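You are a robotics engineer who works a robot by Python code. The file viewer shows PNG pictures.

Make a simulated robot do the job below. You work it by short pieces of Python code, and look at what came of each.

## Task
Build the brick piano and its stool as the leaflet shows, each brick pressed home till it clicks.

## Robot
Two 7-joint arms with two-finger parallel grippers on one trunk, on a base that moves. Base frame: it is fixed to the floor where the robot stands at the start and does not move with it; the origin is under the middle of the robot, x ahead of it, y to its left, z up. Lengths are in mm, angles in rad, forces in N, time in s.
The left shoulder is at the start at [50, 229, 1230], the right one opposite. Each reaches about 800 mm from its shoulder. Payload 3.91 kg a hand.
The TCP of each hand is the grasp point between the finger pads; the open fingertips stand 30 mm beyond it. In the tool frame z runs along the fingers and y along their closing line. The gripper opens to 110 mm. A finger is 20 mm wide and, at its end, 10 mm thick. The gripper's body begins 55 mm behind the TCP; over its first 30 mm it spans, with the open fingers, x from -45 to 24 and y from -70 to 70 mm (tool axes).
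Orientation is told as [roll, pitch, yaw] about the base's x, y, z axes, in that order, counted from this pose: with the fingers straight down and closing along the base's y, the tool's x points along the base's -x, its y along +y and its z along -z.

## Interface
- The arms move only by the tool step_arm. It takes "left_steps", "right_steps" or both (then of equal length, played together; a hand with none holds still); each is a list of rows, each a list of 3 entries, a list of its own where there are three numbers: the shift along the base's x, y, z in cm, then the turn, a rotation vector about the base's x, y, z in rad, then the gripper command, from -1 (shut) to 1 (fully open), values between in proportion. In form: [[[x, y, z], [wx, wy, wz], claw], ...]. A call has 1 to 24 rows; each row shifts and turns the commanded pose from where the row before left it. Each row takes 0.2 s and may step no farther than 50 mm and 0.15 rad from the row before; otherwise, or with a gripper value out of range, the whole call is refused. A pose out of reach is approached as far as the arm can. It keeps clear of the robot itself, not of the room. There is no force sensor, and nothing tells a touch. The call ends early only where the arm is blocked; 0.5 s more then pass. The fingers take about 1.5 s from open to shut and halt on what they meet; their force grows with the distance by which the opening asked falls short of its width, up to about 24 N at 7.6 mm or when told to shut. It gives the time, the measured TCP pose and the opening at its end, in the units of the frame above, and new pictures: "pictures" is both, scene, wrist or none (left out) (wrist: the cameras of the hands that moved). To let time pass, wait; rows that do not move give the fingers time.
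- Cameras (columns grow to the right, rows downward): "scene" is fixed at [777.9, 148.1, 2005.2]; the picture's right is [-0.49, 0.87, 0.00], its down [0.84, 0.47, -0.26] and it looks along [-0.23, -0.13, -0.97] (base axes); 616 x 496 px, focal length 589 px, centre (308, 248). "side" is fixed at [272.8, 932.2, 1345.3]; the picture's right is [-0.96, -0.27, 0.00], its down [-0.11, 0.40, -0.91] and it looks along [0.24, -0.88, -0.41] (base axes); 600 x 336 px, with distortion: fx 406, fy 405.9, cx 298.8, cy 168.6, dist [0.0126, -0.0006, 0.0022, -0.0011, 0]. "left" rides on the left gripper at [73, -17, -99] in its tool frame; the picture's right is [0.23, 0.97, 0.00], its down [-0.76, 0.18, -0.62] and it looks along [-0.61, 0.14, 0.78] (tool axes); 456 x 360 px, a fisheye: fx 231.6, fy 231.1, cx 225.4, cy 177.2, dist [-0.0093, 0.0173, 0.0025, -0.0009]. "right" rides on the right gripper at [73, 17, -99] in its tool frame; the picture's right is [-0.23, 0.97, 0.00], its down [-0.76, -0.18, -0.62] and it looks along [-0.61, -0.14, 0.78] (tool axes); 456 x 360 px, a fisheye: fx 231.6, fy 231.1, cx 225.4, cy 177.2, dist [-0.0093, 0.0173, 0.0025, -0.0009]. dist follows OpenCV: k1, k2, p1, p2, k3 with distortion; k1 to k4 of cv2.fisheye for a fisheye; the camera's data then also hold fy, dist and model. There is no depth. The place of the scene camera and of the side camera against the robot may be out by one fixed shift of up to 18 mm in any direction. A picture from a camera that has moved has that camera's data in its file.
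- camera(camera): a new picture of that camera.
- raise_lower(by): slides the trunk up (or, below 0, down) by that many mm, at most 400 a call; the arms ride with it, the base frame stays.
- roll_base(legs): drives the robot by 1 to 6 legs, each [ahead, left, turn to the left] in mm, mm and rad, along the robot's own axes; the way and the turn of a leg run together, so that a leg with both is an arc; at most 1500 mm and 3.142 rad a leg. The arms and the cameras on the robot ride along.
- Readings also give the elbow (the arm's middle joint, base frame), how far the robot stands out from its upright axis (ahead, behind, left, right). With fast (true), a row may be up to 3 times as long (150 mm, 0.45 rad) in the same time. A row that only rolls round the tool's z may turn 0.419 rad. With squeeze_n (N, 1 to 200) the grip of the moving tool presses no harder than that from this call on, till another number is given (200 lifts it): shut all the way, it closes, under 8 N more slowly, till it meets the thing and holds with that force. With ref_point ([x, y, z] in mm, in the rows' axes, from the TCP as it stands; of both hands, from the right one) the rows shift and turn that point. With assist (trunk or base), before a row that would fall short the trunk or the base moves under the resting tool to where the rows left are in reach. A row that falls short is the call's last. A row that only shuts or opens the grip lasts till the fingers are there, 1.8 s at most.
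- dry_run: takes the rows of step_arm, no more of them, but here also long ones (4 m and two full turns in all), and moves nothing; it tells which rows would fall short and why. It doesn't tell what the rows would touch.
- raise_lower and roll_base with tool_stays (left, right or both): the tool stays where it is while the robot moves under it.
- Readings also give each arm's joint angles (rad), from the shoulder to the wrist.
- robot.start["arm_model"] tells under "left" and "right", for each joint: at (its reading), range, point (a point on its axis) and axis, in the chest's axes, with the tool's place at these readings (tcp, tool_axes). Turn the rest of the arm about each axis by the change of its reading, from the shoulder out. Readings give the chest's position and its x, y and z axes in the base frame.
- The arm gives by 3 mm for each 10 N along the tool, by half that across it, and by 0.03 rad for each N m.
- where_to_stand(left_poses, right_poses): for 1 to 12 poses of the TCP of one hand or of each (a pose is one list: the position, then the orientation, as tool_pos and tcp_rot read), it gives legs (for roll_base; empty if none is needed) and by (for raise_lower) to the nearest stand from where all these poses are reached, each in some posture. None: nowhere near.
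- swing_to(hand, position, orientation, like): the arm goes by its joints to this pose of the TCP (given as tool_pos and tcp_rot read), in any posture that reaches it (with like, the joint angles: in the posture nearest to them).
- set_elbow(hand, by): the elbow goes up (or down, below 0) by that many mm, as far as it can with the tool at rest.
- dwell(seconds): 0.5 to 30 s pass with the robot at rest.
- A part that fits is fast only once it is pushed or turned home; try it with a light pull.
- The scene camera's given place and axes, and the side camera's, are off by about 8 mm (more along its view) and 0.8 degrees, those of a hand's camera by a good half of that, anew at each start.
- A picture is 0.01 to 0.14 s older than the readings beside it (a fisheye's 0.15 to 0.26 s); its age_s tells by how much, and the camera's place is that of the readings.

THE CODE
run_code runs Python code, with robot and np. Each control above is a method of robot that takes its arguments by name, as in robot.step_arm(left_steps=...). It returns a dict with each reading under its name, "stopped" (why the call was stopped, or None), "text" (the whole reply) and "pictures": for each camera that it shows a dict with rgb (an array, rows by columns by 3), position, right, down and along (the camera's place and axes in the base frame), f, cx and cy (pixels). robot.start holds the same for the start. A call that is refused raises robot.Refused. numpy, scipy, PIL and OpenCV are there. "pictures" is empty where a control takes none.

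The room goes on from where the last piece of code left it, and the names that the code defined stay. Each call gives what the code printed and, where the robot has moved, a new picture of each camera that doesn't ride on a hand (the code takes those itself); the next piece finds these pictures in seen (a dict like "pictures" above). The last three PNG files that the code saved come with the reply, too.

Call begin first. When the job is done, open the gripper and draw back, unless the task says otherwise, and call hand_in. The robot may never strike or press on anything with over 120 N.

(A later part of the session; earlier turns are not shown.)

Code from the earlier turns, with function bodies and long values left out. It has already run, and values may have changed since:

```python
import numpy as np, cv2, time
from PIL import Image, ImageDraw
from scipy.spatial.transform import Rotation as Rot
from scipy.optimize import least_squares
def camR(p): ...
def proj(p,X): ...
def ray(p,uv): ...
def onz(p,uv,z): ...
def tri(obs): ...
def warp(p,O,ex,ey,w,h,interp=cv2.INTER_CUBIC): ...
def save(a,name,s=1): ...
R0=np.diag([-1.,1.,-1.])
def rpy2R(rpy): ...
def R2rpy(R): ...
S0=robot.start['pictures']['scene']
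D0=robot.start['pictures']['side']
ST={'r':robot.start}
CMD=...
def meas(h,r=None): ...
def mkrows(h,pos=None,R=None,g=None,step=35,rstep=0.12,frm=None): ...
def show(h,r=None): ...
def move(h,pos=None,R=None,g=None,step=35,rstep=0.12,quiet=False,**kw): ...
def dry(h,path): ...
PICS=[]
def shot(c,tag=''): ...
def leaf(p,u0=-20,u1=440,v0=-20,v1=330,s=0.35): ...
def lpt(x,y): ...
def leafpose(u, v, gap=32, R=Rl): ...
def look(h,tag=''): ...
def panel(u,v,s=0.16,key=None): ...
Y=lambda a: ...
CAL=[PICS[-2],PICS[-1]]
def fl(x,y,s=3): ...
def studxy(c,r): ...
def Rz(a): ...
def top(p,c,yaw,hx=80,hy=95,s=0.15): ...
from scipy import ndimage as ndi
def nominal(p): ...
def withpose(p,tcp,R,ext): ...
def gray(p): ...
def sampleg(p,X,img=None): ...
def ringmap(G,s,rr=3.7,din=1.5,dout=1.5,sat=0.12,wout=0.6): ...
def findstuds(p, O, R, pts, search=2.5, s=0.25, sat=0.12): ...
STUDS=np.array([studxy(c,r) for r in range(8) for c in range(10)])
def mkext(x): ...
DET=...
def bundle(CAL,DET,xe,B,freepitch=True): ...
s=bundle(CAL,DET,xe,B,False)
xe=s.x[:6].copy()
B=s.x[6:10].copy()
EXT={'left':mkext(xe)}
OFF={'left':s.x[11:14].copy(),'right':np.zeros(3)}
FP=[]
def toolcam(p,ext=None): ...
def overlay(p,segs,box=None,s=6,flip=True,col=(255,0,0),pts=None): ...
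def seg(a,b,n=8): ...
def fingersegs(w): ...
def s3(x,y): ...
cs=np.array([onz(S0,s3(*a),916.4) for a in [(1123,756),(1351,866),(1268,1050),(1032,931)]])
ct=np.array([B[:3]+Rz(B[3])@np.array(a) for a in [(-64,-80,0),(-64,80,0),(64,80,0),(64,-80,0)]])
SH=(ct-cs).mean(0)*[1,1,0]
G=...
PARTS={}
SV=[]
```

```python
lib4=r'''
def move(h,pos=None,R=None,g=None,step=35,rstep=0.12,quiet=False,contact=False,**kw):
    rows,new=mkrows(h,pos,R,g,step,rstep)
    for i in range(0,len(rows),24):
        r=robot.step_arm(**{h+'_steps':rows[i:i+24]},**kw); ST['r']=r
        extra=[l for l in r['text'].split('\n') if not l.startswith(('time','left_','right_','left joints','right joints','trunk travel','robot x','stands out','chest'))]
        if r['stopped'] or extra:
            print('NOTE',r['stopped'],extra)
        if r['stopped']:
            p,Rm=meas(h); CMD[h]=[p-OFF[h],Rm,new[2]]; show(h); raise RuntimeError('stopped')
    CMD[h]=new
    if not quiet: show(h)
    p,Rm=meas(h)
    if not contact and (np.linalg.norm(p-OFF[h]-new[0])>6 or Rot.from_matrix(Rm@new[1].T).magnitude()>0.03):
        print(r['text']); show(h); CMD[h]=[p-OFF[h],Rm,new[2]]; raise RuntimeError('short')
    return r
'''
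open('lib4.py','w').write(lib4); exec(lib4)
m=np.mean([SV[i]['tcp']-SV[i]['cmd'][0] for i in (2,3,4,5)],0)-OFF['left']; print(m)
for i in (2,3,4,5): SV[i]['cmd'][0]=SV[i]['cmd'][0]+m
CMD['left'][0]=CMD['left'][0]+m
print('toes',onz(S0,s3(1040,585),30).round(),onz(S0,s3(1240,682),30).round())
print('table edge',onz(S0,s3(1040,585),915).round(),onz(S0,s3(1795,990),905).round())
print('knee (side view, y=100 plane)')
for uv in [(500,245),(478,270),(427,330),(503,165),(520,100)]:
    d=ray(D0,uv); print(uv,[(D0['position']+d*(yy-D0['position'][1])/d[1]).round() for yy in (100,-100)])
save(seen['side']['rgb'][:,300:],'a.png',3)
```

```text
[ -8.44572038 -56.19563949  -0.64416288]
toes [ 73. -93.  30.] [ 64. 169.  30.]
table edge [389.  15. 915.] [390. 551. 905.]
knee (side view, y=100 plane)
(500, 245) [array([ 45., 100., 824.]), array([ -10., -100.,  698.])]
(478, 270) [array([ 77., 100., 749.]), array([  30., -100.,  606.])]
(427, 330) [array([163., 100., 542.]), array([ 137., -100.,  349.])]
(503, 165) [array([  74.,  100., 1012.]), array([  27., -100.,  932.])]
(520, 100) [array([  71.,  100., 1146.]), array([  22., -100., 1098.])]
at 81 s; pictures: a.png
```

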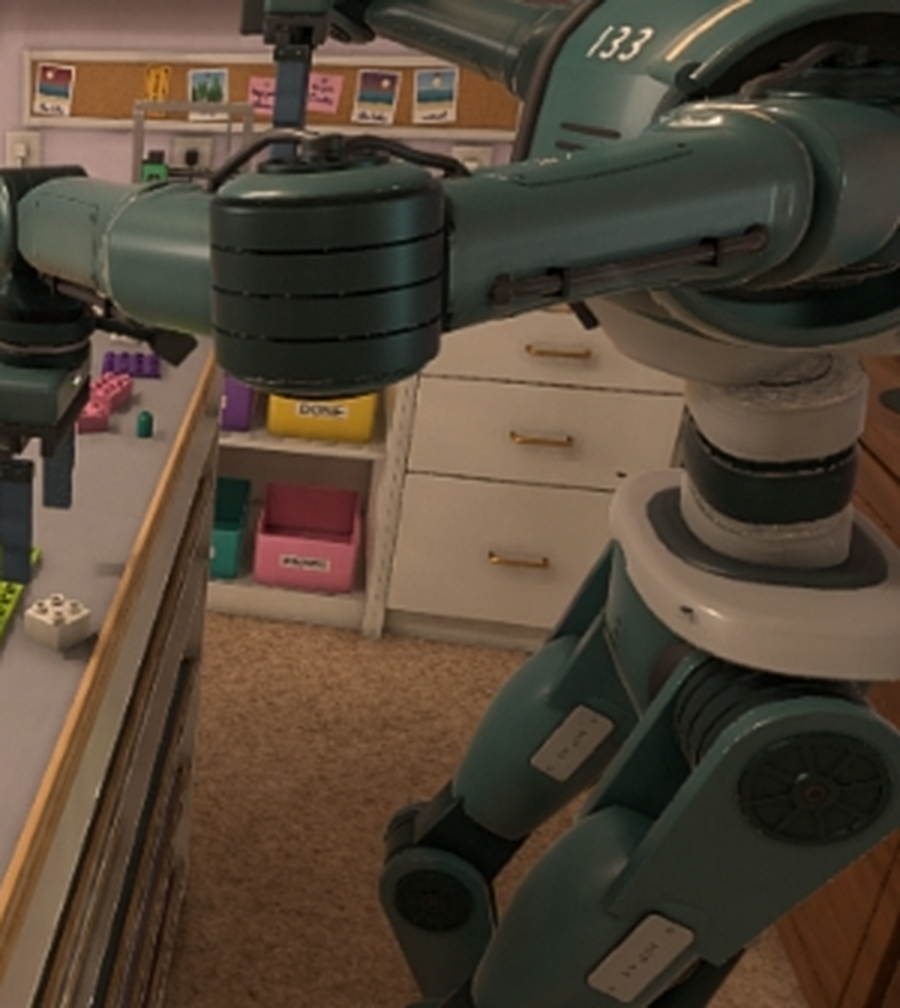

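```python
move('left',[450,205,1060],Y(0))
r=robot.roll_base(legs=[[90,0,0]]); ST['r']=r; print(r['text'])
r=robot.dwell(seconds=1); ST['r']=r
for h in ('left','right'):
    p,Rm=meas(h); CMD[h]=[p.copy(),Rm,CMD[h][2]]; OFF[h]=np.zeros(3); show(h)
```

```text
left t=81.8 pos=[ 450.2  205.2 1060.4] rot=[0.0, -0.002, 0.001] w=109.7 err=[0.2 0.2 0.4] rerr=[ 0.    -0.002  0.001] stop=None
time: 83.4
left_tool_pos: [539.1, 205.8, 1059.8]
left_tcp_rot: [0.0, -0.002, 0.003]
left_gripper_width: 109.7
left_joint angles: [1.625, 0.843, -1.569, 1.843, -1.527, 1.6, -2.14]
left_elbow: [359.7, 446.3, 1241.0]
right_tool_pos: [411.7, -143.8, 1207.3]
right_tcp_rot: [0.001, -0.001, 0.001]
right_gripper_width: 110.1
right_joint angles: [1.813, 0.733, -1.215, 2.124, 2.018, -1.899, 1.501]
right_elbow: [376.0, -422.5, 1294.3]
trunk travel left (down, up): [-448.0, 55.0]
robot x, y, heading: [90.2, -0.7, -0.005]
stands out: [496.0, 295.0, 508.0, 489.0]
chest position: [89.9, 0.1, 1227.8]
chest axes: [[1.0, 0.0, 0.0003], [0.0, 1.0, 0.0], [-0.0003, 0.0, 1.0]]
left t=84.4 pos=[ 539.9  205.9 1058.9] rot=[0.0, -0.002, 0.003] w=109.7 err=[0. 0. 0.] rerr=[0. 0. 0.] stop=None
right t=84.4 pos=[ 413.3 -142.7 1208.7] rot=[0.001, -0.001, -0.001] w=110.1 err=[0. 0. 0.] rerr=[0. 0. 0.] stop=None
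at 84 s; pictures: scene, side
```

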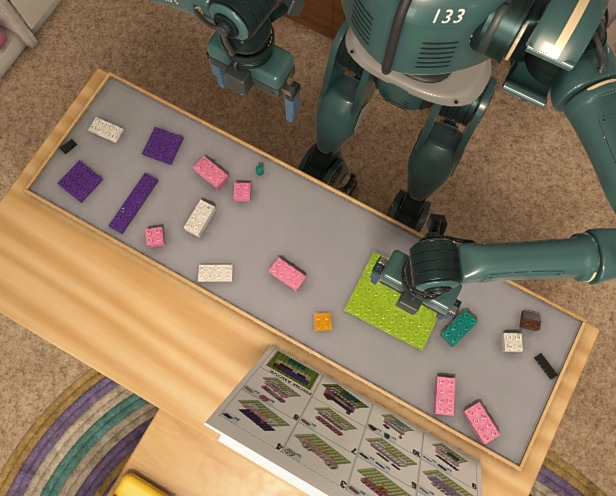

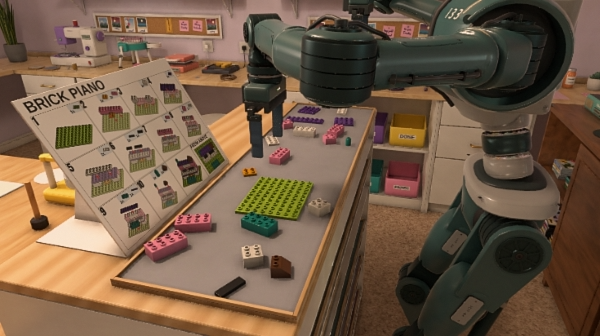

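```python
lib5=r'''
DIM=dict(sh=3.0,cl=0.15)
def half(o): return np.array([o['nx']*8-DIM['cl'],o['ny']*8-DIM['cl']])
def studpts(o):
    if not o['studs']: return np.zeros((0,3))
    P=[[(i-(o['nx']-1)/2)*16,(j-(o['ny']-1)/2)*16,o['h']+DIM['sh']] for i in range(o['nx']) for j in range(o['ny'])]
    P=np.array(P)
    if o['name']=='slope': P=P[P[:,0]<0]     # slope falls toward +x
    return P
def boxes(o):
    hx,hy=half(o); return [(o['pos'],o['R'],np.array([-hx,-hy,0]),np.array([hx,hy,o['h']]))]
def fingerboxes(tcp,R,w):
    out=[]
    for sg in (1,-1):
        for (t,z0,z1) in ((10.5,8,30),(17,-60,9)):
            ys=sorted([sg*(w/2-0.3),sg*(w/2+t)]); out.append((tcp,R,np.array([-11.,ys[0],z0]),np.array([11.,ys[1],z1])))
    return out
def hidden(C,X,bx,grow=0.0):
    H=np.zeros(len(X),bool)
    for O,R,lo,hi in bx:
        c=(C-O)@R; d=(X-O)@R-c; d=np.where(np.abs(d)<1e-9,1e-9,d)
        t1=(lo-grow-c)/d; t2=(hi+grow-c)/d
        a=np.minimum(t1,t2).max(1); b=np.maximum(t1,t2).min(1)
        H|=(a<b)&(a<1-1e-4)&(b>0)
    return H
def inview(p,uv,m=5):
    u,v=uv[...,0],uv[...,1]
    ok=(u>m)&(u<455-m)&(v>m)&(np.hypot(u-225.4,v-177.2)<247-m)
    if p['cam']=='left': ok&=v<185+(u-48)*0.167-m
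    elif p['cam']=='right': ok&=v<229-(u-75)*0.143-m
    return ok
def edgelist(o,hx=None,hy=None,h=None):
    if hx is None: hx,hy=half(o)
    h=o['h'] if h is None else h
    E=[]; ex,ey,ez=np.eye(3)
    if o['name']=='round': return E
    if o['name']=='slope':
        lip=DIM.get('lip',3.4); ns=np.array([h-lip,0,hx]); ns/=np.linalg.norm(ns)
        for s in (1,-1):
            E+=[([-hx,s*hy,h],[0,s*hy,h],ez,s*ey,'top'),([0,s*hy,h],[hx,s*hy,lip],ns,s*ey,'top'),([-hx,s*hy,0],[hx,s*hy,0],-ez,s*ey,'bot'),([-hx,s*hy,0],[-hx,s*hy,h],-ex,s*ey,'vert')]
        E+=[([-hx,-hy,h],[-hx,hy,h],ez,-ex,'top'),([-hx,-hy,0],[-hx,hy,0],-ez,-ex,'bot'),([hx,-hy,0],[hx,hy,0],-ez,ex,'bot')]
        return E
    for s in (1,-1):
        E+=[([-hx,s*hy,h],[hx,s*hy,h],ez,s*ey,'top'),([s*hx,-hy,h],[s*hx,hy,h],ez,s*ex,'top'),([-hx,s*hy,0],[hx,s*hy,0],-ez,s*ey,'bot'),([s*hx,-hy,0],[s*hx,hy,0],-ez,s*ex,'bot')]
        for t in (1,-1): E.append(([s*hx,t*hy,0],[s*hx,t*hy,h],s*ex,t*ey,'vert'))
    return E
def rgbf(p):
    if 'rgbf' not in p: p['rgbf']=(p['rgb'].astype(np.float32)/255)**1.0
    return p['rgbf']
def edgefeats(p,o,occ,rng=2.0,kinds=('top','bot','vert'),ds=2.0,minsep=2.2,thr=0.02):
    C=p['position']; c=(C-o['pos'])@o['R']; out=[]
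    for ei,(a,b,n1,n2,kind) in enumerate(edgelist(o)):
        if kind not in kinds: continue
        a=np.array(a,float); b=np.array(b,float); L=np.linalg.norm(b-a); mid=(a+b)/2; v=(c-mid)/np.linalg.norm(c-mid)
        f1,f2=n1@v,n2@v
        if max(f1,f2)<=0: continue
        pxmm=p['f']/np.linalg.norm(c-mid)
        if kind!='vert' and f2>0 and f2*o['h']*pxmm<minsep: continue
        if kind=='vert' and (any(0<f<0.08 for f in (f1,f2))): continue
        n=int((L-3)/ds)+1
        if n<1: continue
        t=(np.arange(n)-(n-1)/2)*ds/L+.5; P=a+t[:,None]*(b-a); X=o['pos']+P@o['R'].T; T=o['R']@(b-a)/L
        uv=proj(p,X); tt=proj(p,X+T*.5)-proj(p,X-T*.5); ln=np.linalg.norm(tt,axis=1); tt/=ln[:,None]; nn=np.stack([-tt[:,1],tt[:,0]],1)
        ok=inview(p,uv)&(ln>0.25*pxmm)&~hidden(C,X+(C-X)*0.002,occ,grow=1.2)
        if not ok.any(): continue
        P,uv,tt,nn=P[ok],uv[ok],tt[ok],nn[ok]
        ss=np.arange(-rng-1,rng+1.01,0.25); prof=0
        for k in (-1.2,0,1.2):
            q=(uv[:,None]+ss[None,:,None]*nn[:,None]+k*tt[:,None]).astype(np.float32)
            prof=prof+cv2.remap(rgbf(p),q[...,0],q[...,1],cv2.INTER_CUBIC)/3
        g=np.linalg.norm(ndi.gaussian_filter1d(prof,1.5,axis=1,order=1,mode='nearest'),axis=2)*4
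        gw=g*np.exp(-0.5*(ss/(rng*0.9))**2)
        ispk=np.zeros_like(g,bool); ispk[:,1:-1]=(g[:,1:-1]>=g[:,:-2])&(g[:,1:-1]>g[:,2:]); ispk&=np.abs(ss)<=rng
        j=(gw*ispk).argmax(1)
        for i in range(len(P)):
            k=j[i]
            if not ispk[i,k] or g[i,k]<thr: continue
            d=0.5*(g[i,k-1]-g[i,k+1])/(g[i,k-1]-2*g[i,k]+g[i,k+1]-1e-12)
            out.append((P[i],uv[i]+nn[i]*(ss[k]+d*.25),nn[i],min(1,g[i,k]/0.08)*(0.5 if kind=='bot' else 1),ei))
    if not out: return dict(P=np.zeros((0,3)),uv=np.zeros((0,2)),n=np.zeros((0,2)),w=np.zeros(0),e=np.zeros(0,int))
    return dict(zip(('P','uv','n','w','e'),[np.array(z) for z in zip(*out)]))
def ringfeats(p,o,occ,search=2.0,thr=0.33):
    P=studpts(o); emp=dict(P=np.zeros((0,3)),uv=np.zeros((0,2)),w=np.zeros(0))
    if len(P)==0: return emp
    ok=np.ones(len(P),bool)
    for a in np.arange(6)*np.pi/3:
        X=o['pos']+(P+[4.8*np.cos(a),4.8*np.sin(a),0])@o['R'].T
        ok&=inview(p,proj(p,X),2)&~hidden(p['position'],X,occ)
    ok&=((p['position']-o['pos'])@o['R']-P)[:,2]/np.linalg.norm((p['position']-o['pos'])@o['R']-P,axis=1)>0.35
    P=P[ok]
    if len(P)==0: return emp
    F,uv,S=findstuds(p,o['pos'],o['R'],P,search,sat=0.06 if o['name'][0]=='w' else 0.12); ok=S>thr
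    return dict(P=P[ok],uv=uv[ok],w=np.clip(S[ok]/0.6,0,1))
def rob(r): return np.sign(r)*np.sqrt(np.log1p(r*r/2)*2)
def featres(p,pos,R,rf,ef,sr=0.25,se=0.5):
    out=[]
    if rf is not None and len(rf['P']): out.append(((proj(p,pos+rf['P']@R.T)-rf['uv'])*rf['w'][:,None]/sr).ravel())
    if ef is not None and len(ef['P']): out.append(((proj(p,pos+ef['P']@R.T)-ef['uv'])*ef['n']).sum(1)*ef['w']/se)
    return rob(np.concatenate(out)) if out else np.zeros(0)
def objsegs(o,C=None):
    S=[]
    for a,b,n1,n2,kind in edgelist(o):
        if C is not None:
            v=(C-o['pos'])@o['R']-(np.array(a)+np.array(b))/2
            if max(n1@v,n2@v)<=0: continue
        S.append(o['pos']+seg(a,b,12)@o['R'].T)
    an=np.linspace(0,2*np.pi,25); circ=np.stack([np.cos(an),np.sin(an),0*an],1)
    for P in studpts(o): S.append(o['pos']+(P+3.7*circ)@o['R'].T)
    if o['name']=='round':
        for z in (0,o['h']): S.append(o['pos']+(7.85*circ+[0,0,z])@o['R'].T)
    return S
def autobox(p,o,m=18):
    uv=np.concatenate([proj(p,s) for s in objsegs(o)]); lo=np.maximum(uv.min(0)-m,0).astype(int); hi=np.minimum(uv.max(0)+m,[456,300]).astype(int)
    return (lo[0],lo[1],hi[0],hi[1])
'''
open('lib5.py','w').write(lib5); exec(lib5)
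sB=s
CALQ=[withpose(p,p['tcp']+sB.x[14+6*i:17+6*i],Rot.from_rotvec(sB.x[17+6*i:20+6*i]).as_matrix()@p['R'],EXT['left']) for i,p in enumerate(CAL)]
def dimfit(o,Q,ztop,fixpose=False):
    # ztop: stud top plane; returns clearance, stud height, body height
    x=np.array([DIM['cl'],DIM['sh'],o['h'],o['pos'][0],o['pos'][1],ztop,np.arctan2(o['R'][1,0],o['R'][0,0])])
    for it in range(4):
        DIM['cl'],DIM['sh'],o['h']=x[:3]; o['pos']=np.array([x[3],x[4],x[5]-x[1]-x[2]]); o['R']=Rz(x[6])
        FE=[]
        for q in Q:
            occ=fingerboxes(q['tcp'],q['R'],q['w']); FE.append((ringfeats(q,o,occ,search=4 if it==0 else 2),edgefeats(q,o,occ,rng=[3,2,1.5,1.5][it])))
        h0=o['h']; hf=half(o); sh0=DIM['sh']
        def res(y):
            out=[]
            for q,(rf,ef) in zip(Q,FE):
                e2=dict(ef); P=ef['P'].copy(); P[:,:2]*=(np.array([o['nx']*8,o['ny']*8])-y[0])/hf; P[:,2]*=y[2]/h0; e2['P']=P
                r2=dict(rf); P=rf['P'].copy(); P[:,2]=y[2]+y[1]; r2['P']=P
                out.append(featres(q,np.array([y[3],y[4],y[5]-y[1]-y[2]]),Rz(y[6]),r2,e2 if (it>0 or len(rf['P'])==0) else None))
            out.append((y-x)*0.01)
            return np.concatenate(out)
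        s=least_squares(res,x); x=s.x
    DIM['cl'],DIM['sh'],o['h']=x[:3]; o['pos']=np.array([x[3],x[4],x[5]-x[1]-x[2]]); o['R']=Rz(x[6])
    print(o['name'],'cl,sh,h',x[:3].round(2),'pos',o['pos'].round(2),'studtop',x[5].round(2),'yaw',x[6].round(4),'rms',np.std(s.fun).round(2),len(s.fun))
    return FE
base=dict(name='base',nx=8,ny=10,h=6.4,studs=True,pos=B[:3]-[0,0,9.4],R=Rz(B[3]))
FE=dimfit(base,CALQ,B[2])
q=CALQ[5]; save(overlay(q,objsegs(base,q['position']),autobox(q,base),5,pts=FE[5][1]['uv']),'a.png')
teal=dict(PARTS['teal']); DIM['cl']=0.15
FE=dimfit(teal,CALQ,932)
q=CALQ[3]; save(overlay(q,objsegs(teal,q['position']),autobox(q,teal),9,pts=FE[3][1]['uv']),'b.png')
for k in ('orange','pinkA','white1'):
    o=dict(PARTS[k]); DIM.update(cl=.15,sh=3); dimfit(o,CALQ,913+o['h'])
```

```text
base cl,sh,h [0.13 4.87 6.38] pos [527.67 198.86 908.15] studtop 919.4 yaw 0.0284 rms 0.48 6395
teal cl,sh,h [ 0.32  4.48 18.72] pos [521.92 319.99 908.86] studtop 932.06 yaw 2.8331 rms 0.5 2123
orange cl,sh,h [0.07 5.11 0.72] pos [630.92  97.   913.42] studtop 919.25 yaw 2.0912 rms 0.62 213
pinkA cl,sh,h [ 1.55  4.59 19.02] pos [588.85  -3.17 907.67] studtop 931.28 yaw 1.5415 rms 0.92 945
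white1 cl,sh,h [ 0.17  4.48 18.4 ] pos [427.06 231.35 908.87] studtop 931.75 yaw 2.6202 rms 0.48 878
at 84 s; pictures: a.png, b.png
```

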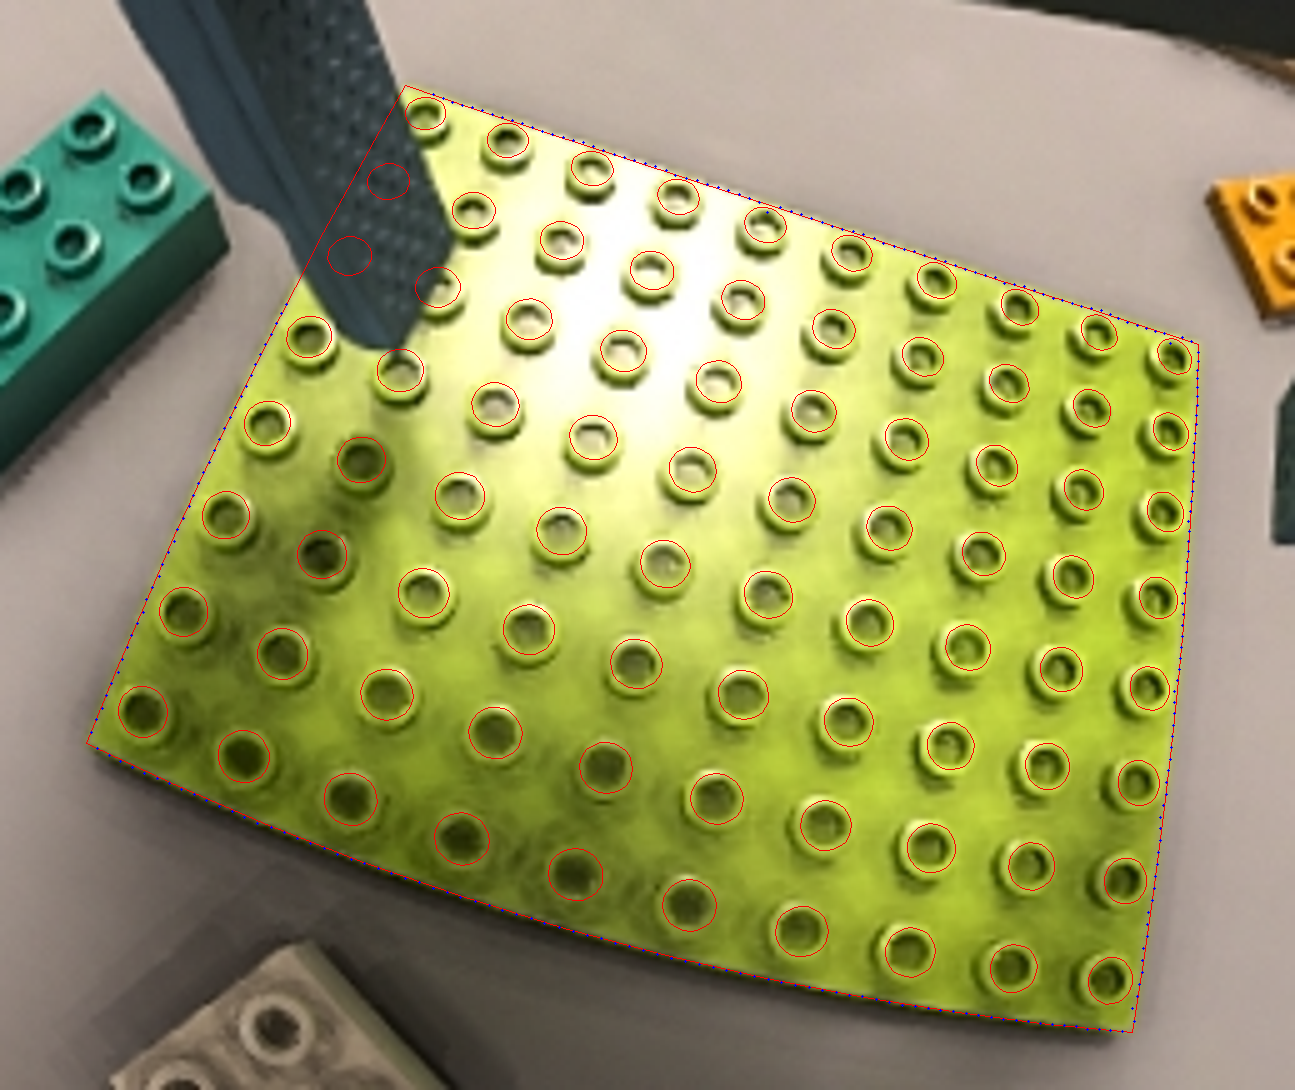

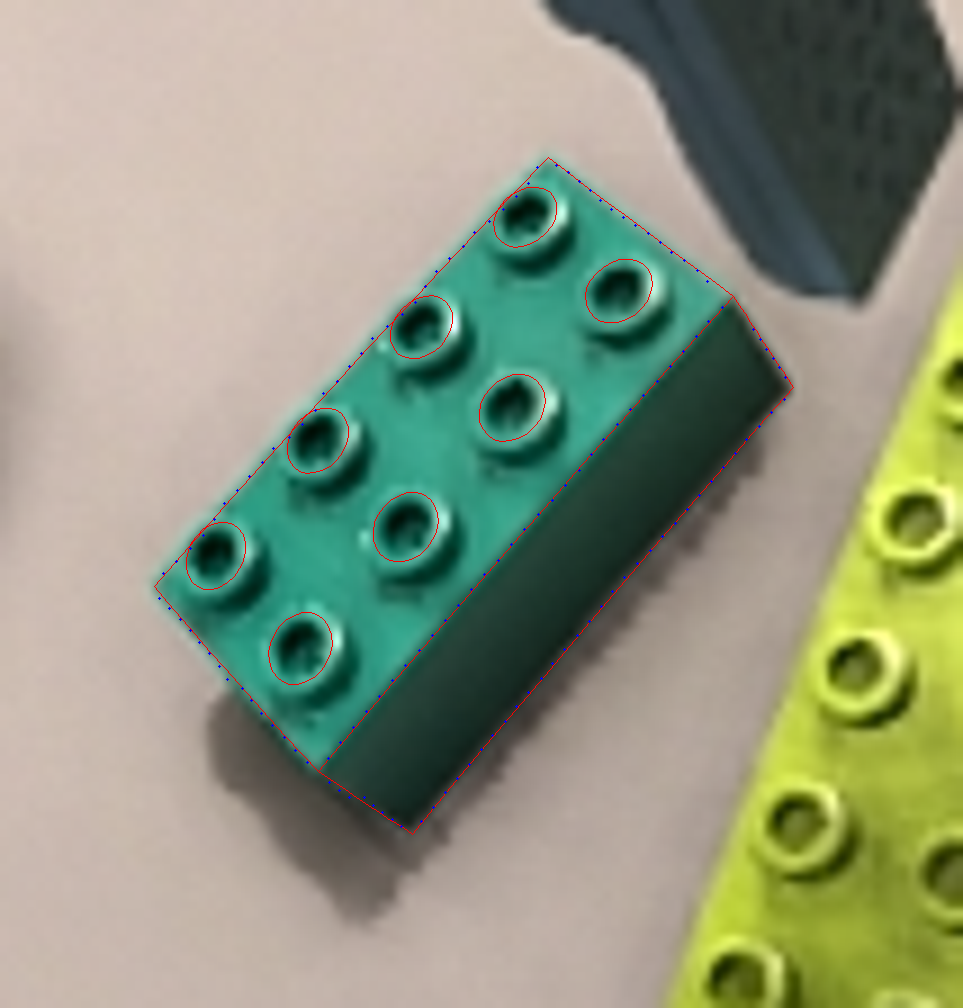

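```python
lib6=r'''
DIM.update(sh=4.55,cl=0.2); ZM=908.45
def yawof(R): return float(np.arctan2(R[1,0],R[0,0]))
def wrap(a): return (a+np.pi)%(2*np.pi)-np.pi
def g_of(w): return float(np.clip(w/55-1,-1,1))
def goto(h,pos=None,yaw=None,w=None,**kw):
    g=None if w is None else g_of(w)
    if yaw is None: return move(h,pos,None,g,**kw)
    y0=YAW[h]; p0=CMD[h][0].copy(); pos=p0 if pos is None else np.asarray(pos,float)
    n=max(1,int(np.ceil(abs(yaw-y0)/2.6)))
    for i in range(1,n+1):
        a=y0+(yaw-y0)*i/n; r=move(h,p0+(pos-p0)*i/n,Y(a),g,**kw); YAW[h]=a
    return r
def best(p,contact=False):
    h=p['cam']
    if contact: return withpose(p,p['tcp'],p['R'],EXT[h])
    t=0.6*(p['cmd'][0]+OFF[h])+0.4*p['tcp']
    w=Rot.from_matrix(p['R']@p['cmd'][1].T).as_rotvec()
    return withpose(p,t,Rot.from_rotvec(0.6*w).as_matrix()@p['cmd'][1],EXT[h])
def placed(o,T): q=dict(o); q['pos']=T[0]+T[1]@o['pos']; q['R']=T[1]@o['R']; return q
def locate(q,extra=(),search=(3,1.5),sig=(3,3,0.7,0.003,0.003,0.02),only=None,T0=None,verbose=True):
    T0=T0 or PL['T']; T=T0; x=np.zeros(6)
    mk=lambda x:(T0[0]+x[:3],Rot.from_rotvec(x[3:]).as_matrix()@T0[1])
    for it,sr in enumerate(search):
        FE=[]; W=[placed(o,T) for o in BUILT]
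        for o,ow in zip(BUILT,W):
            if only and o['name'] not in only: continue
            occ=fingerboxes(q['tcp'],q['R'],q['w']+1.5)+[b for z in W if z is not ow for b in boxes(z)]
            for z in list(extra)+[z for z in W if z is not ow and z['pos'][2]>ow['pos'][2]+1]:
                hx,hy=half(z); occ.append((z['pos'],z['R'],np.array([-hx-.3,-hy-.3,0]),np.array([hx+.3,hy+.3,z['h']+(2.5 if z['studs'] else 0)])))
            rf=ringfeats(q,ow,occ,sr); FE.append((o,rf))
        def res(x):
            Tt=mk(x); return np.concatenate([featres(q,Tt[0]+Tt[1]@o['pos'],Tt[1]@o['R'],rf,None,sr=0.25 if it else 0.6) for o,rf in FE]+[x/np.array(sig)])
        s=least_squares(res,x,x_scale=[1,1,1,.01,.01,.01]); x=s.x; T=mk(x)
    n=sum(len(rf['P']) for o,rf in FE)
    if verbose: print(f"  plate {T[0].round(2)} yaw {yawof(T[1]):.4f} tilt {(x[3:5]*1000).round(1)} studs {n} rms {np.std(s.fun[:-6])*.25 if n else 0:.2f}px")
    return T,n
def fitpart(q,o,occ,sig,search=(4,2,1.5),verbose=True,kinds=('top','bot','vert'),se=0.6):
    # sig: prior sigmas on shift (3) and turn (3), in the axes of the frame that q's pose is in
    o=dict(o); c0=o['pos']+o['R'][:,2]*o['h']/2; Ra=o['R'].copy(); x=np.zeros(6); sig=np.array(sig,float)
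    def mk(x):
        R=Rot.from_rotvec(x[3:]).as_matrix()@Ra; return c0+x[:3]-R[:,2]*o['h']/2,R
    for it,sr in enumerate(search):
        rf=ringfeats(q,o,occ,sr)
        ef=edgefeats(q,o,occ,rng=sr*(1 if len(rf['P'])>1 else 1.3),kinds=kinds) if (it>0 or len(rf['P'])<2) else None
        k=3 if it==0 else 1
        s=least_squares(lambda x:np.r_[featres(q,*mk(x),rf,ef,sr=0.25*k,se=se*k),x/sig],x,x_scale=[1,1,1,.01,.01,.01]); x=s.x
        o['pos'],o['R']=mk(x)
    o['fe']=(rf,ef); o['sd']=np.sqrt(np.diag(np.linalg.inv(s.jac.T@s.jac))); o['dx']=x
    if verbose: print(f"  {o['name']} pos {o['pos'].round(2)} d {x[:3].round(2)} turn(mrad) {(x[3:]*1000).round(1)} studs {len(rf['P'])} edges {0 if ef is None else len(ef['P'])} rms {np.std(s.fun[:-6]):.2f} sd {o['sd'][:3].round(2)} {(o['sd'][3:]*1000).round(1)}")
    return o
def view(q,objs,name,box=None,s=None,m=18,fing=False):
    box=box or autobox(q,objs[0],m); s=s or int(max(2,min(8,900/(box[2]-box[0]),800/(box[3]-box[1]))))
    S=[g for o in objs for g in objsegs(o,q['position'])]
    a=overlay(q,S,box,s); b=overlay(q,[],box,s)
    save(np.hstack([b,a]),name)
def seepart(h,k,search=(5,2,1.5),name=None):
    q=best(look(h,k)); o=PARTS[k]; o['pos'][2]=ZM; o['R']=Rz(yawof(o['R']))
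    f=fitpart(q,o,fingerboxes(q['tcp'],q['R'],q['w']),(6,6,0.5,.003,.003,.15),search)
    o['pos']=f['pos'].copy(); o['R']=Rz(yawof(f['R'])); o['zfit']=f['pos'][2]
    if name: view(q,[f],name,m=28)
    return q,f
'''
open('lib6.py','w').write(lib6); exec(lib6)
YAW={'left':0.0,'right':0.0}
BUILT=[dict(name='base',nx=8,ny=10,h=6.4,studs=True,pos=np.array([0,0,-6.4]),R=np.eye(3))]
PL={'T':(np.array([527.68,198.86,ZM+6.4]),Rz(0.0284))}
for P,a in (([540,200,1000],0),([530,210,985],np.pi/2),([540,170,985],np.pi/2)):
    goto('left',P,a); p=look('left'); q=withpose(p,p['cmd'][0],p['cmd'][1],EXT['left']); T,n=locate(q,sig=(3,3,3,.01,.01,.02)); print('off',(PL['T'][0]-T[0]).round(2))
```

```text
left t=85.3 pos=[ 539.7  200.7 1000. ] rot=[0.002, -0.002, 0.003] w=109.7 err=[-0.3  0.7  0. ] rerr=[ 0.002 -0.002  0.003] stop=None
  plate [527.14 198.47 914.15] yaw 0.0276 tilt [-2.1  0.1] studs 77 rms 0.11px
off [0.54 0.39 0.7 ]
left t=89.0 pos=[530.1 208.8 985.2] rot=[0.003, -0.001, 1.573] w=109.7 err=[ 0.1 -1.2  0.2] rerr=[0.001 0.003 0.002] stop=None
  plate [527.37 199.62 914.64] yaw 0.0277 tilt [-2.5 -0.4] studs 76 rms 0.09px
off [ 0.31 -0.76  0.21]
left t=90.3 pos=[541.3 169.  985. ] rot=[0.005, -0.001, 1.571] w=109.7 err=[ 1.3 -1.   0. ] rerr=[0.001 0.005 0.   ] stop=None
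  plate [527.36 199.2  914.67] yaw 0.0283 tilt [-2.6 -1. ] studs 72 rms 0.10px
off [ 0.32 -0.34  0.18]
at 91 s; pictures: scene, side
```

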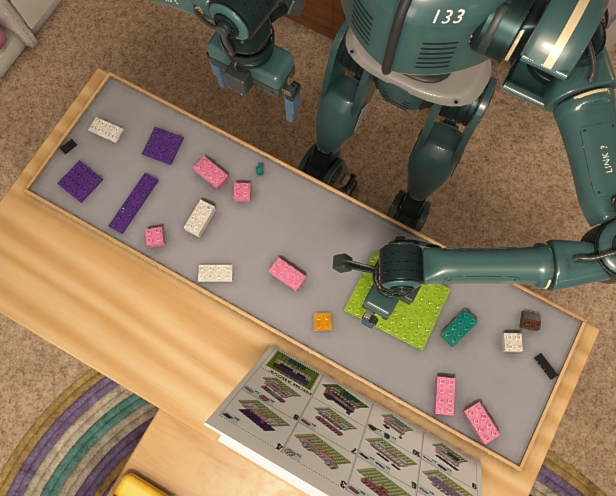

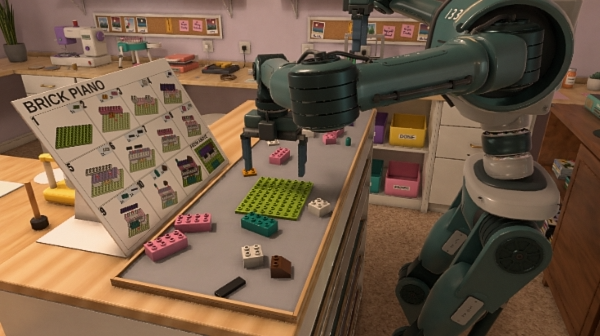

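```python
CMD['left'][0]=CMD['left'][0]+[0.35,-0.3,0.3]; CMD['left'][1]=Rot.from_rotvec([0.0023,0.0005,0]).as_matrix()@CMD['left'][1]
o=PARTS['pinkA']; o['pos'][:2]=[588.85,-3.17]
goto('left',[*o['pos'][:2],985],yawof(o['R']),w=70)
q,f=seepart('left','pinkA',name='a.png')
```

```text
left t=92.4 pos=[590.1  -3.1 986. ] rot=[0.005, 0.003, 1.545] w=69.9 err=[1.2 0.1 1. ] rerr=[-0.003  0.005  0.005] stop=None
  pinkA pos [586.4   -2.99 908.09] d [-2.44  0.18 -0.36] turn(mrad) [ -0.    0.7 -82.9] studs 8 edges 84 rms 0.38 sd [0.08 0.13 0.28] [2.7 2.9 2.8]
at 93 s; pictures: scene, side, a.png
```

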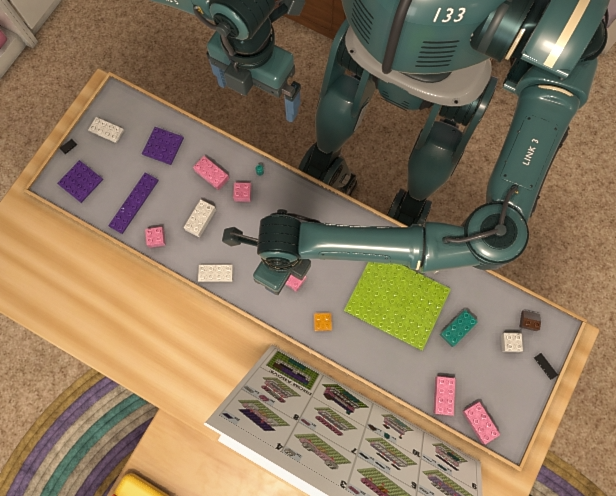

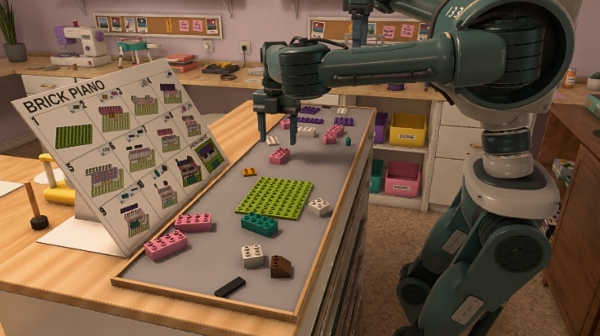

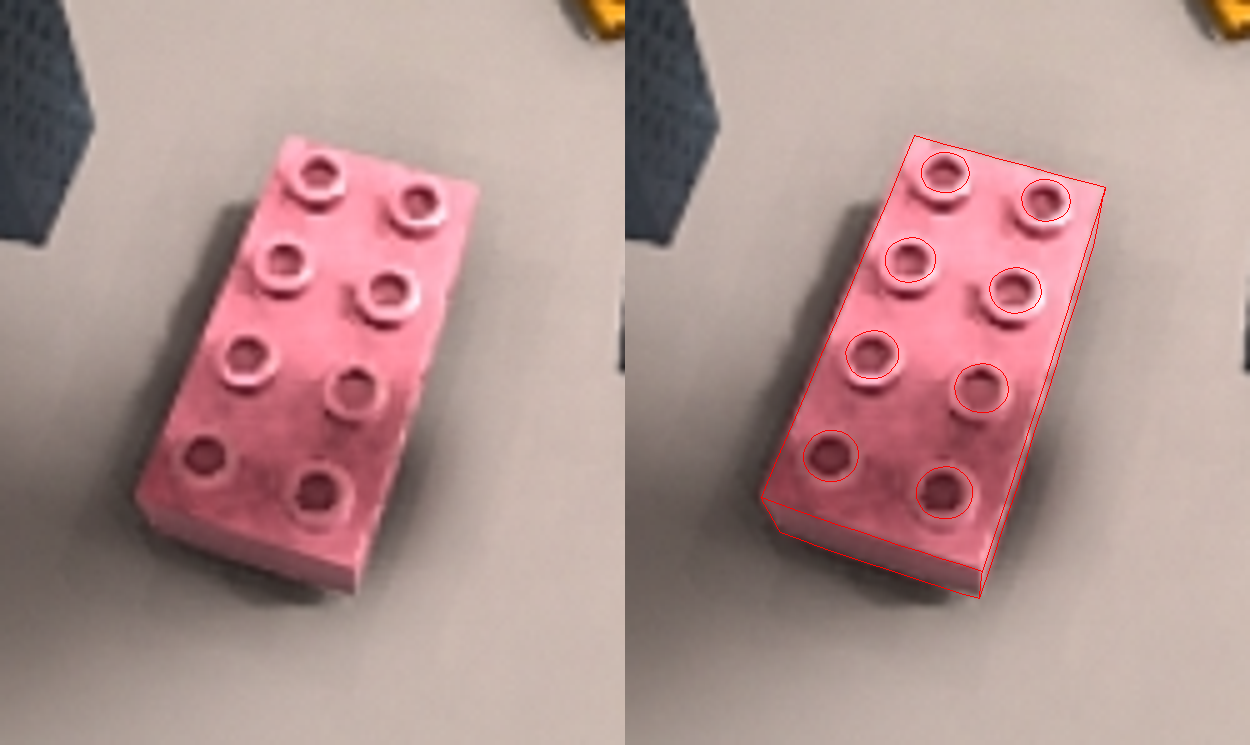

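```python
lib7=r'''
HELD={}
def center(h,k,tip,yaw,dx=0.0,name=None,search=(2.5,1.5,1.5),n=2,tol=0.45):
    o=PARTS[k]
    for i in range(n):
        q,f=seepart(h,k,search,name)
        ya=yaw+wrap(4*(yawof(o['R'])-yaw))/4
        want=np.array([*o['pos'][:2],o['zfit']+tip+30])+Rz(ya)@[dx,0,0]
        d=want-q['tcp']; da=wrap(ya-yawof(q['R']@R0.T)); print('  corr',d.round(2),round(da,4))
        if np.abs(d).max()<tol and abs(da)<0.012: break
        goto(h,CMD[h][0]+d,YAW[h]+da,quiet=True)
    return q,f
def totool(q,o):
    r=dict(o); r['pos']=q['R'].T@(o['pos']-q['tcp']); r['R']=q['R'].T@o['R']; return r
def toworld(q,o): return placed(o,(q['tcp'],q['R']))
def inhand(h,p=None,name=None,sig=(1.0,0.5,0.6,0.01,0.02,0.01),search=(2,1.5,1.5),update=True,**kw):
    p=p or look(h,'inhand'); q=toolcam(p); o=HELD[h]
    wd=2*np.abs(o['R'][1,:2]*half(o)).sum()
    f=fitpart(q,o,fingerboxes(np.zeros(3),np.eye(3),wd),sig,search,**kw)
    if name: view(q,[f],name,m=25)
    if update: HELD[h]=f
    return f
def grab(h,k,q,**kw):
    o=totool(q,dict(PARTS[k],pos=np.array([*PARTS[k]['pos'][:2],PARTS[k]['zfit']]))); o['pos'][1]=0
    o['R']=np.round(o['R']); HELD[h]=o
    move(h,g=-1,contact=True,**kw)
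'''
open('lib7.py','w').write(lib7); exec(lib7)
o=PARTS['pinkA']; a=yawof(o['R'])
goto('left',[*o['pos'][:2],965],a,w=48)
goto('left',[*o['pos'][:2],ZM+37],a,step=10)
q,f=center('left','pinkA',7,a,name='a.png')
grab('left','pinkA',q)
f=inhand('left')
move('left',CMD['left'][0]+[0,0,30],step=10)
f=inhand('left',name='b.png'); print(f['R'].round(4))
```

```text
left t=93.6 pos=[587.5  -4.  965.7] rot=[0.003, 0.004, 1.453] w=47.8 err=[ 1.1 -1.   0.7] rerr=[-0.004  0.003 -0.005] stop=None
left t=94.5 pos=[585.   -2.  944.9] rot=[0.003, 0.004, 1.453] w=47.8 err=[-1.4  1.  -0.6] rerr=[-0.004  0.003 -0.005] stop=None
  pinkA pos [587.02  -2.83 908.92] d [0.61 0.16 0.47] turn(mrad) [  0.5   0.2 -43.7] studs 0 edges 36 rms 0.76 sd [0.23 0.36 0.46] [3.  3.  9.8]
  corr [ 1.17 -0.31  0.65] -0.0409
  pinkA pos [587.33  -1.91 908.52] d [0.32 0.91 0.07] turn(mrad) [ 0.5  0.2 -3.6] studs 0 edges 37 rms 0.49 sd [0.24 0.37 0.43] [ 3.   3.  10.4]
  corr [-0.45  0.87 -0.22] -0.0065
left t=97.2 pos=[587.6  -1.4 945.2] rot=[0.004, 0.002, 1.409] w=0.1 err=[ 0.5  1.  -0.7] rerr=[-0.001  0.004 -0.001] stop=None
  pinkA pos [-0.82 -0.25 37.25] d [ 0.06 -0.26  0.03] turn(mrad) [-0.8  0.2 -1.1] studs 0 edges 11 rms 0.29 sd [0.58 0.34 0.58] [ 9.9 18.5  8.9]
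left t=98.7 pos=[587.   -2.3 977.5] rot=[0.004, 0.002, 1.409] w=0.1 err=[-0.1  0.1  1.6] rerr=[-0.001  0.004 -0.001] stop=None
  pinkA pos [-0.8  -0.25 37.25] d [-0.    0.01 -0.  ] turn(mrad) [0.  2.2 2.1] studs 0 edges 7 rms 0.59 sd [1.   0.35 0.58] [10.  19.4  8.9]
[[-1.0e+00 -1.0e-03 -2.4e-03]
 [-1.0e-03  1.0e+00 -7.0e-04]
 [ 2.4e-03 -7.0e-04 -1.0e+00]]
at 99 s; pictures: scene, side, a.png, b.png
```

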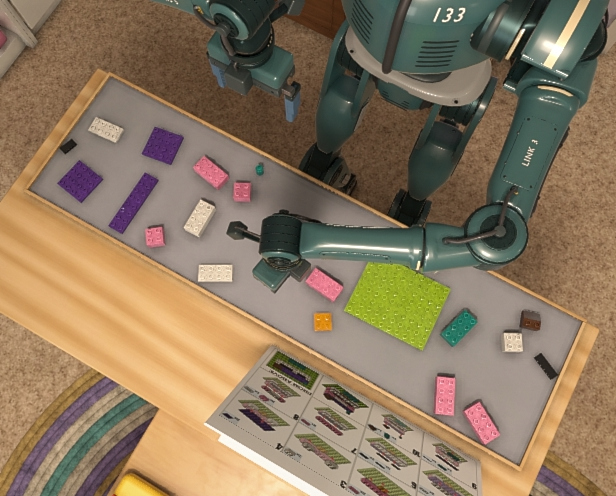

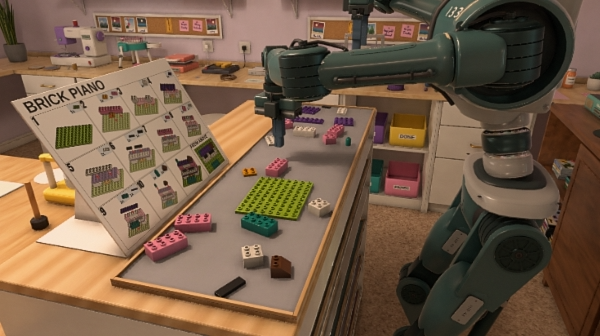

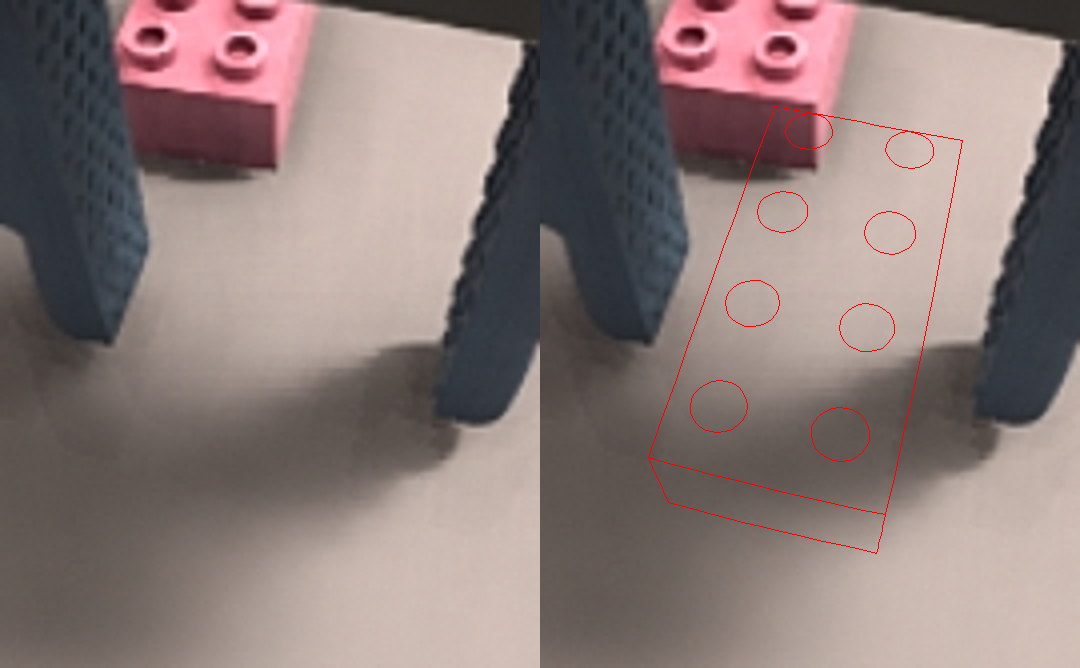

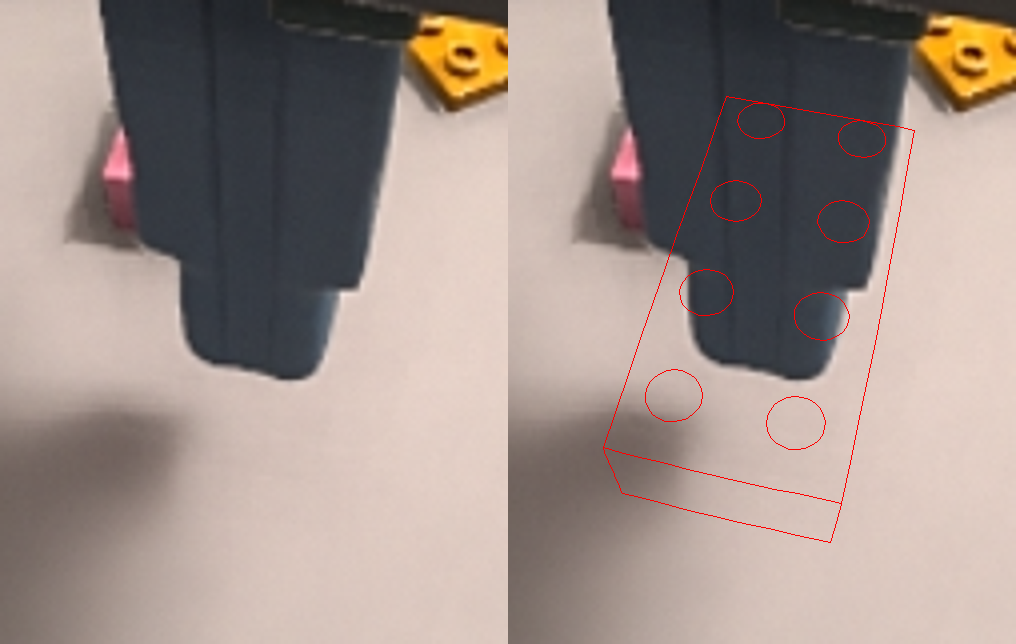

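```python
HELD.pop('left',None)
ims=[p['rgb'][:240][::-1,::-1] for p in PICS[-5:]]+[np.zeros((240,456,3),np.uint8)]
save(np.vstack([np.hstack(ims[i*2:i*2+2]) for i in range(3)]),'a.png',2)
for p in PICS[-5:]: print(p['tag'],p['tcp'],p['w'],p['age_s'])
save(np.hstack([S0['rgb'][200:380,180:480],seen['scene']['rgb'][200:380,180:480]]),'b.png',3)
d=np.abs(S0['rgb'].astype(int)-seen['scene']['rgb']).max(2); save(np.clip(d*3,0,255),'c.png',2)
```

```text
pinkA [590.  -3. 986.] 69.9 0.227
pinkA [585.   -1.8 945. ] 47.8 0.239
pinkA [588.1  -2.  945.2] 47.8 0.22
inhand [587.6  -1.5 945.2] 0.1 0.233
inhand [587.1  -2.3 977.8] 0.1 0.23
at 99 s; pictures: a.png, b.png, c.png
```

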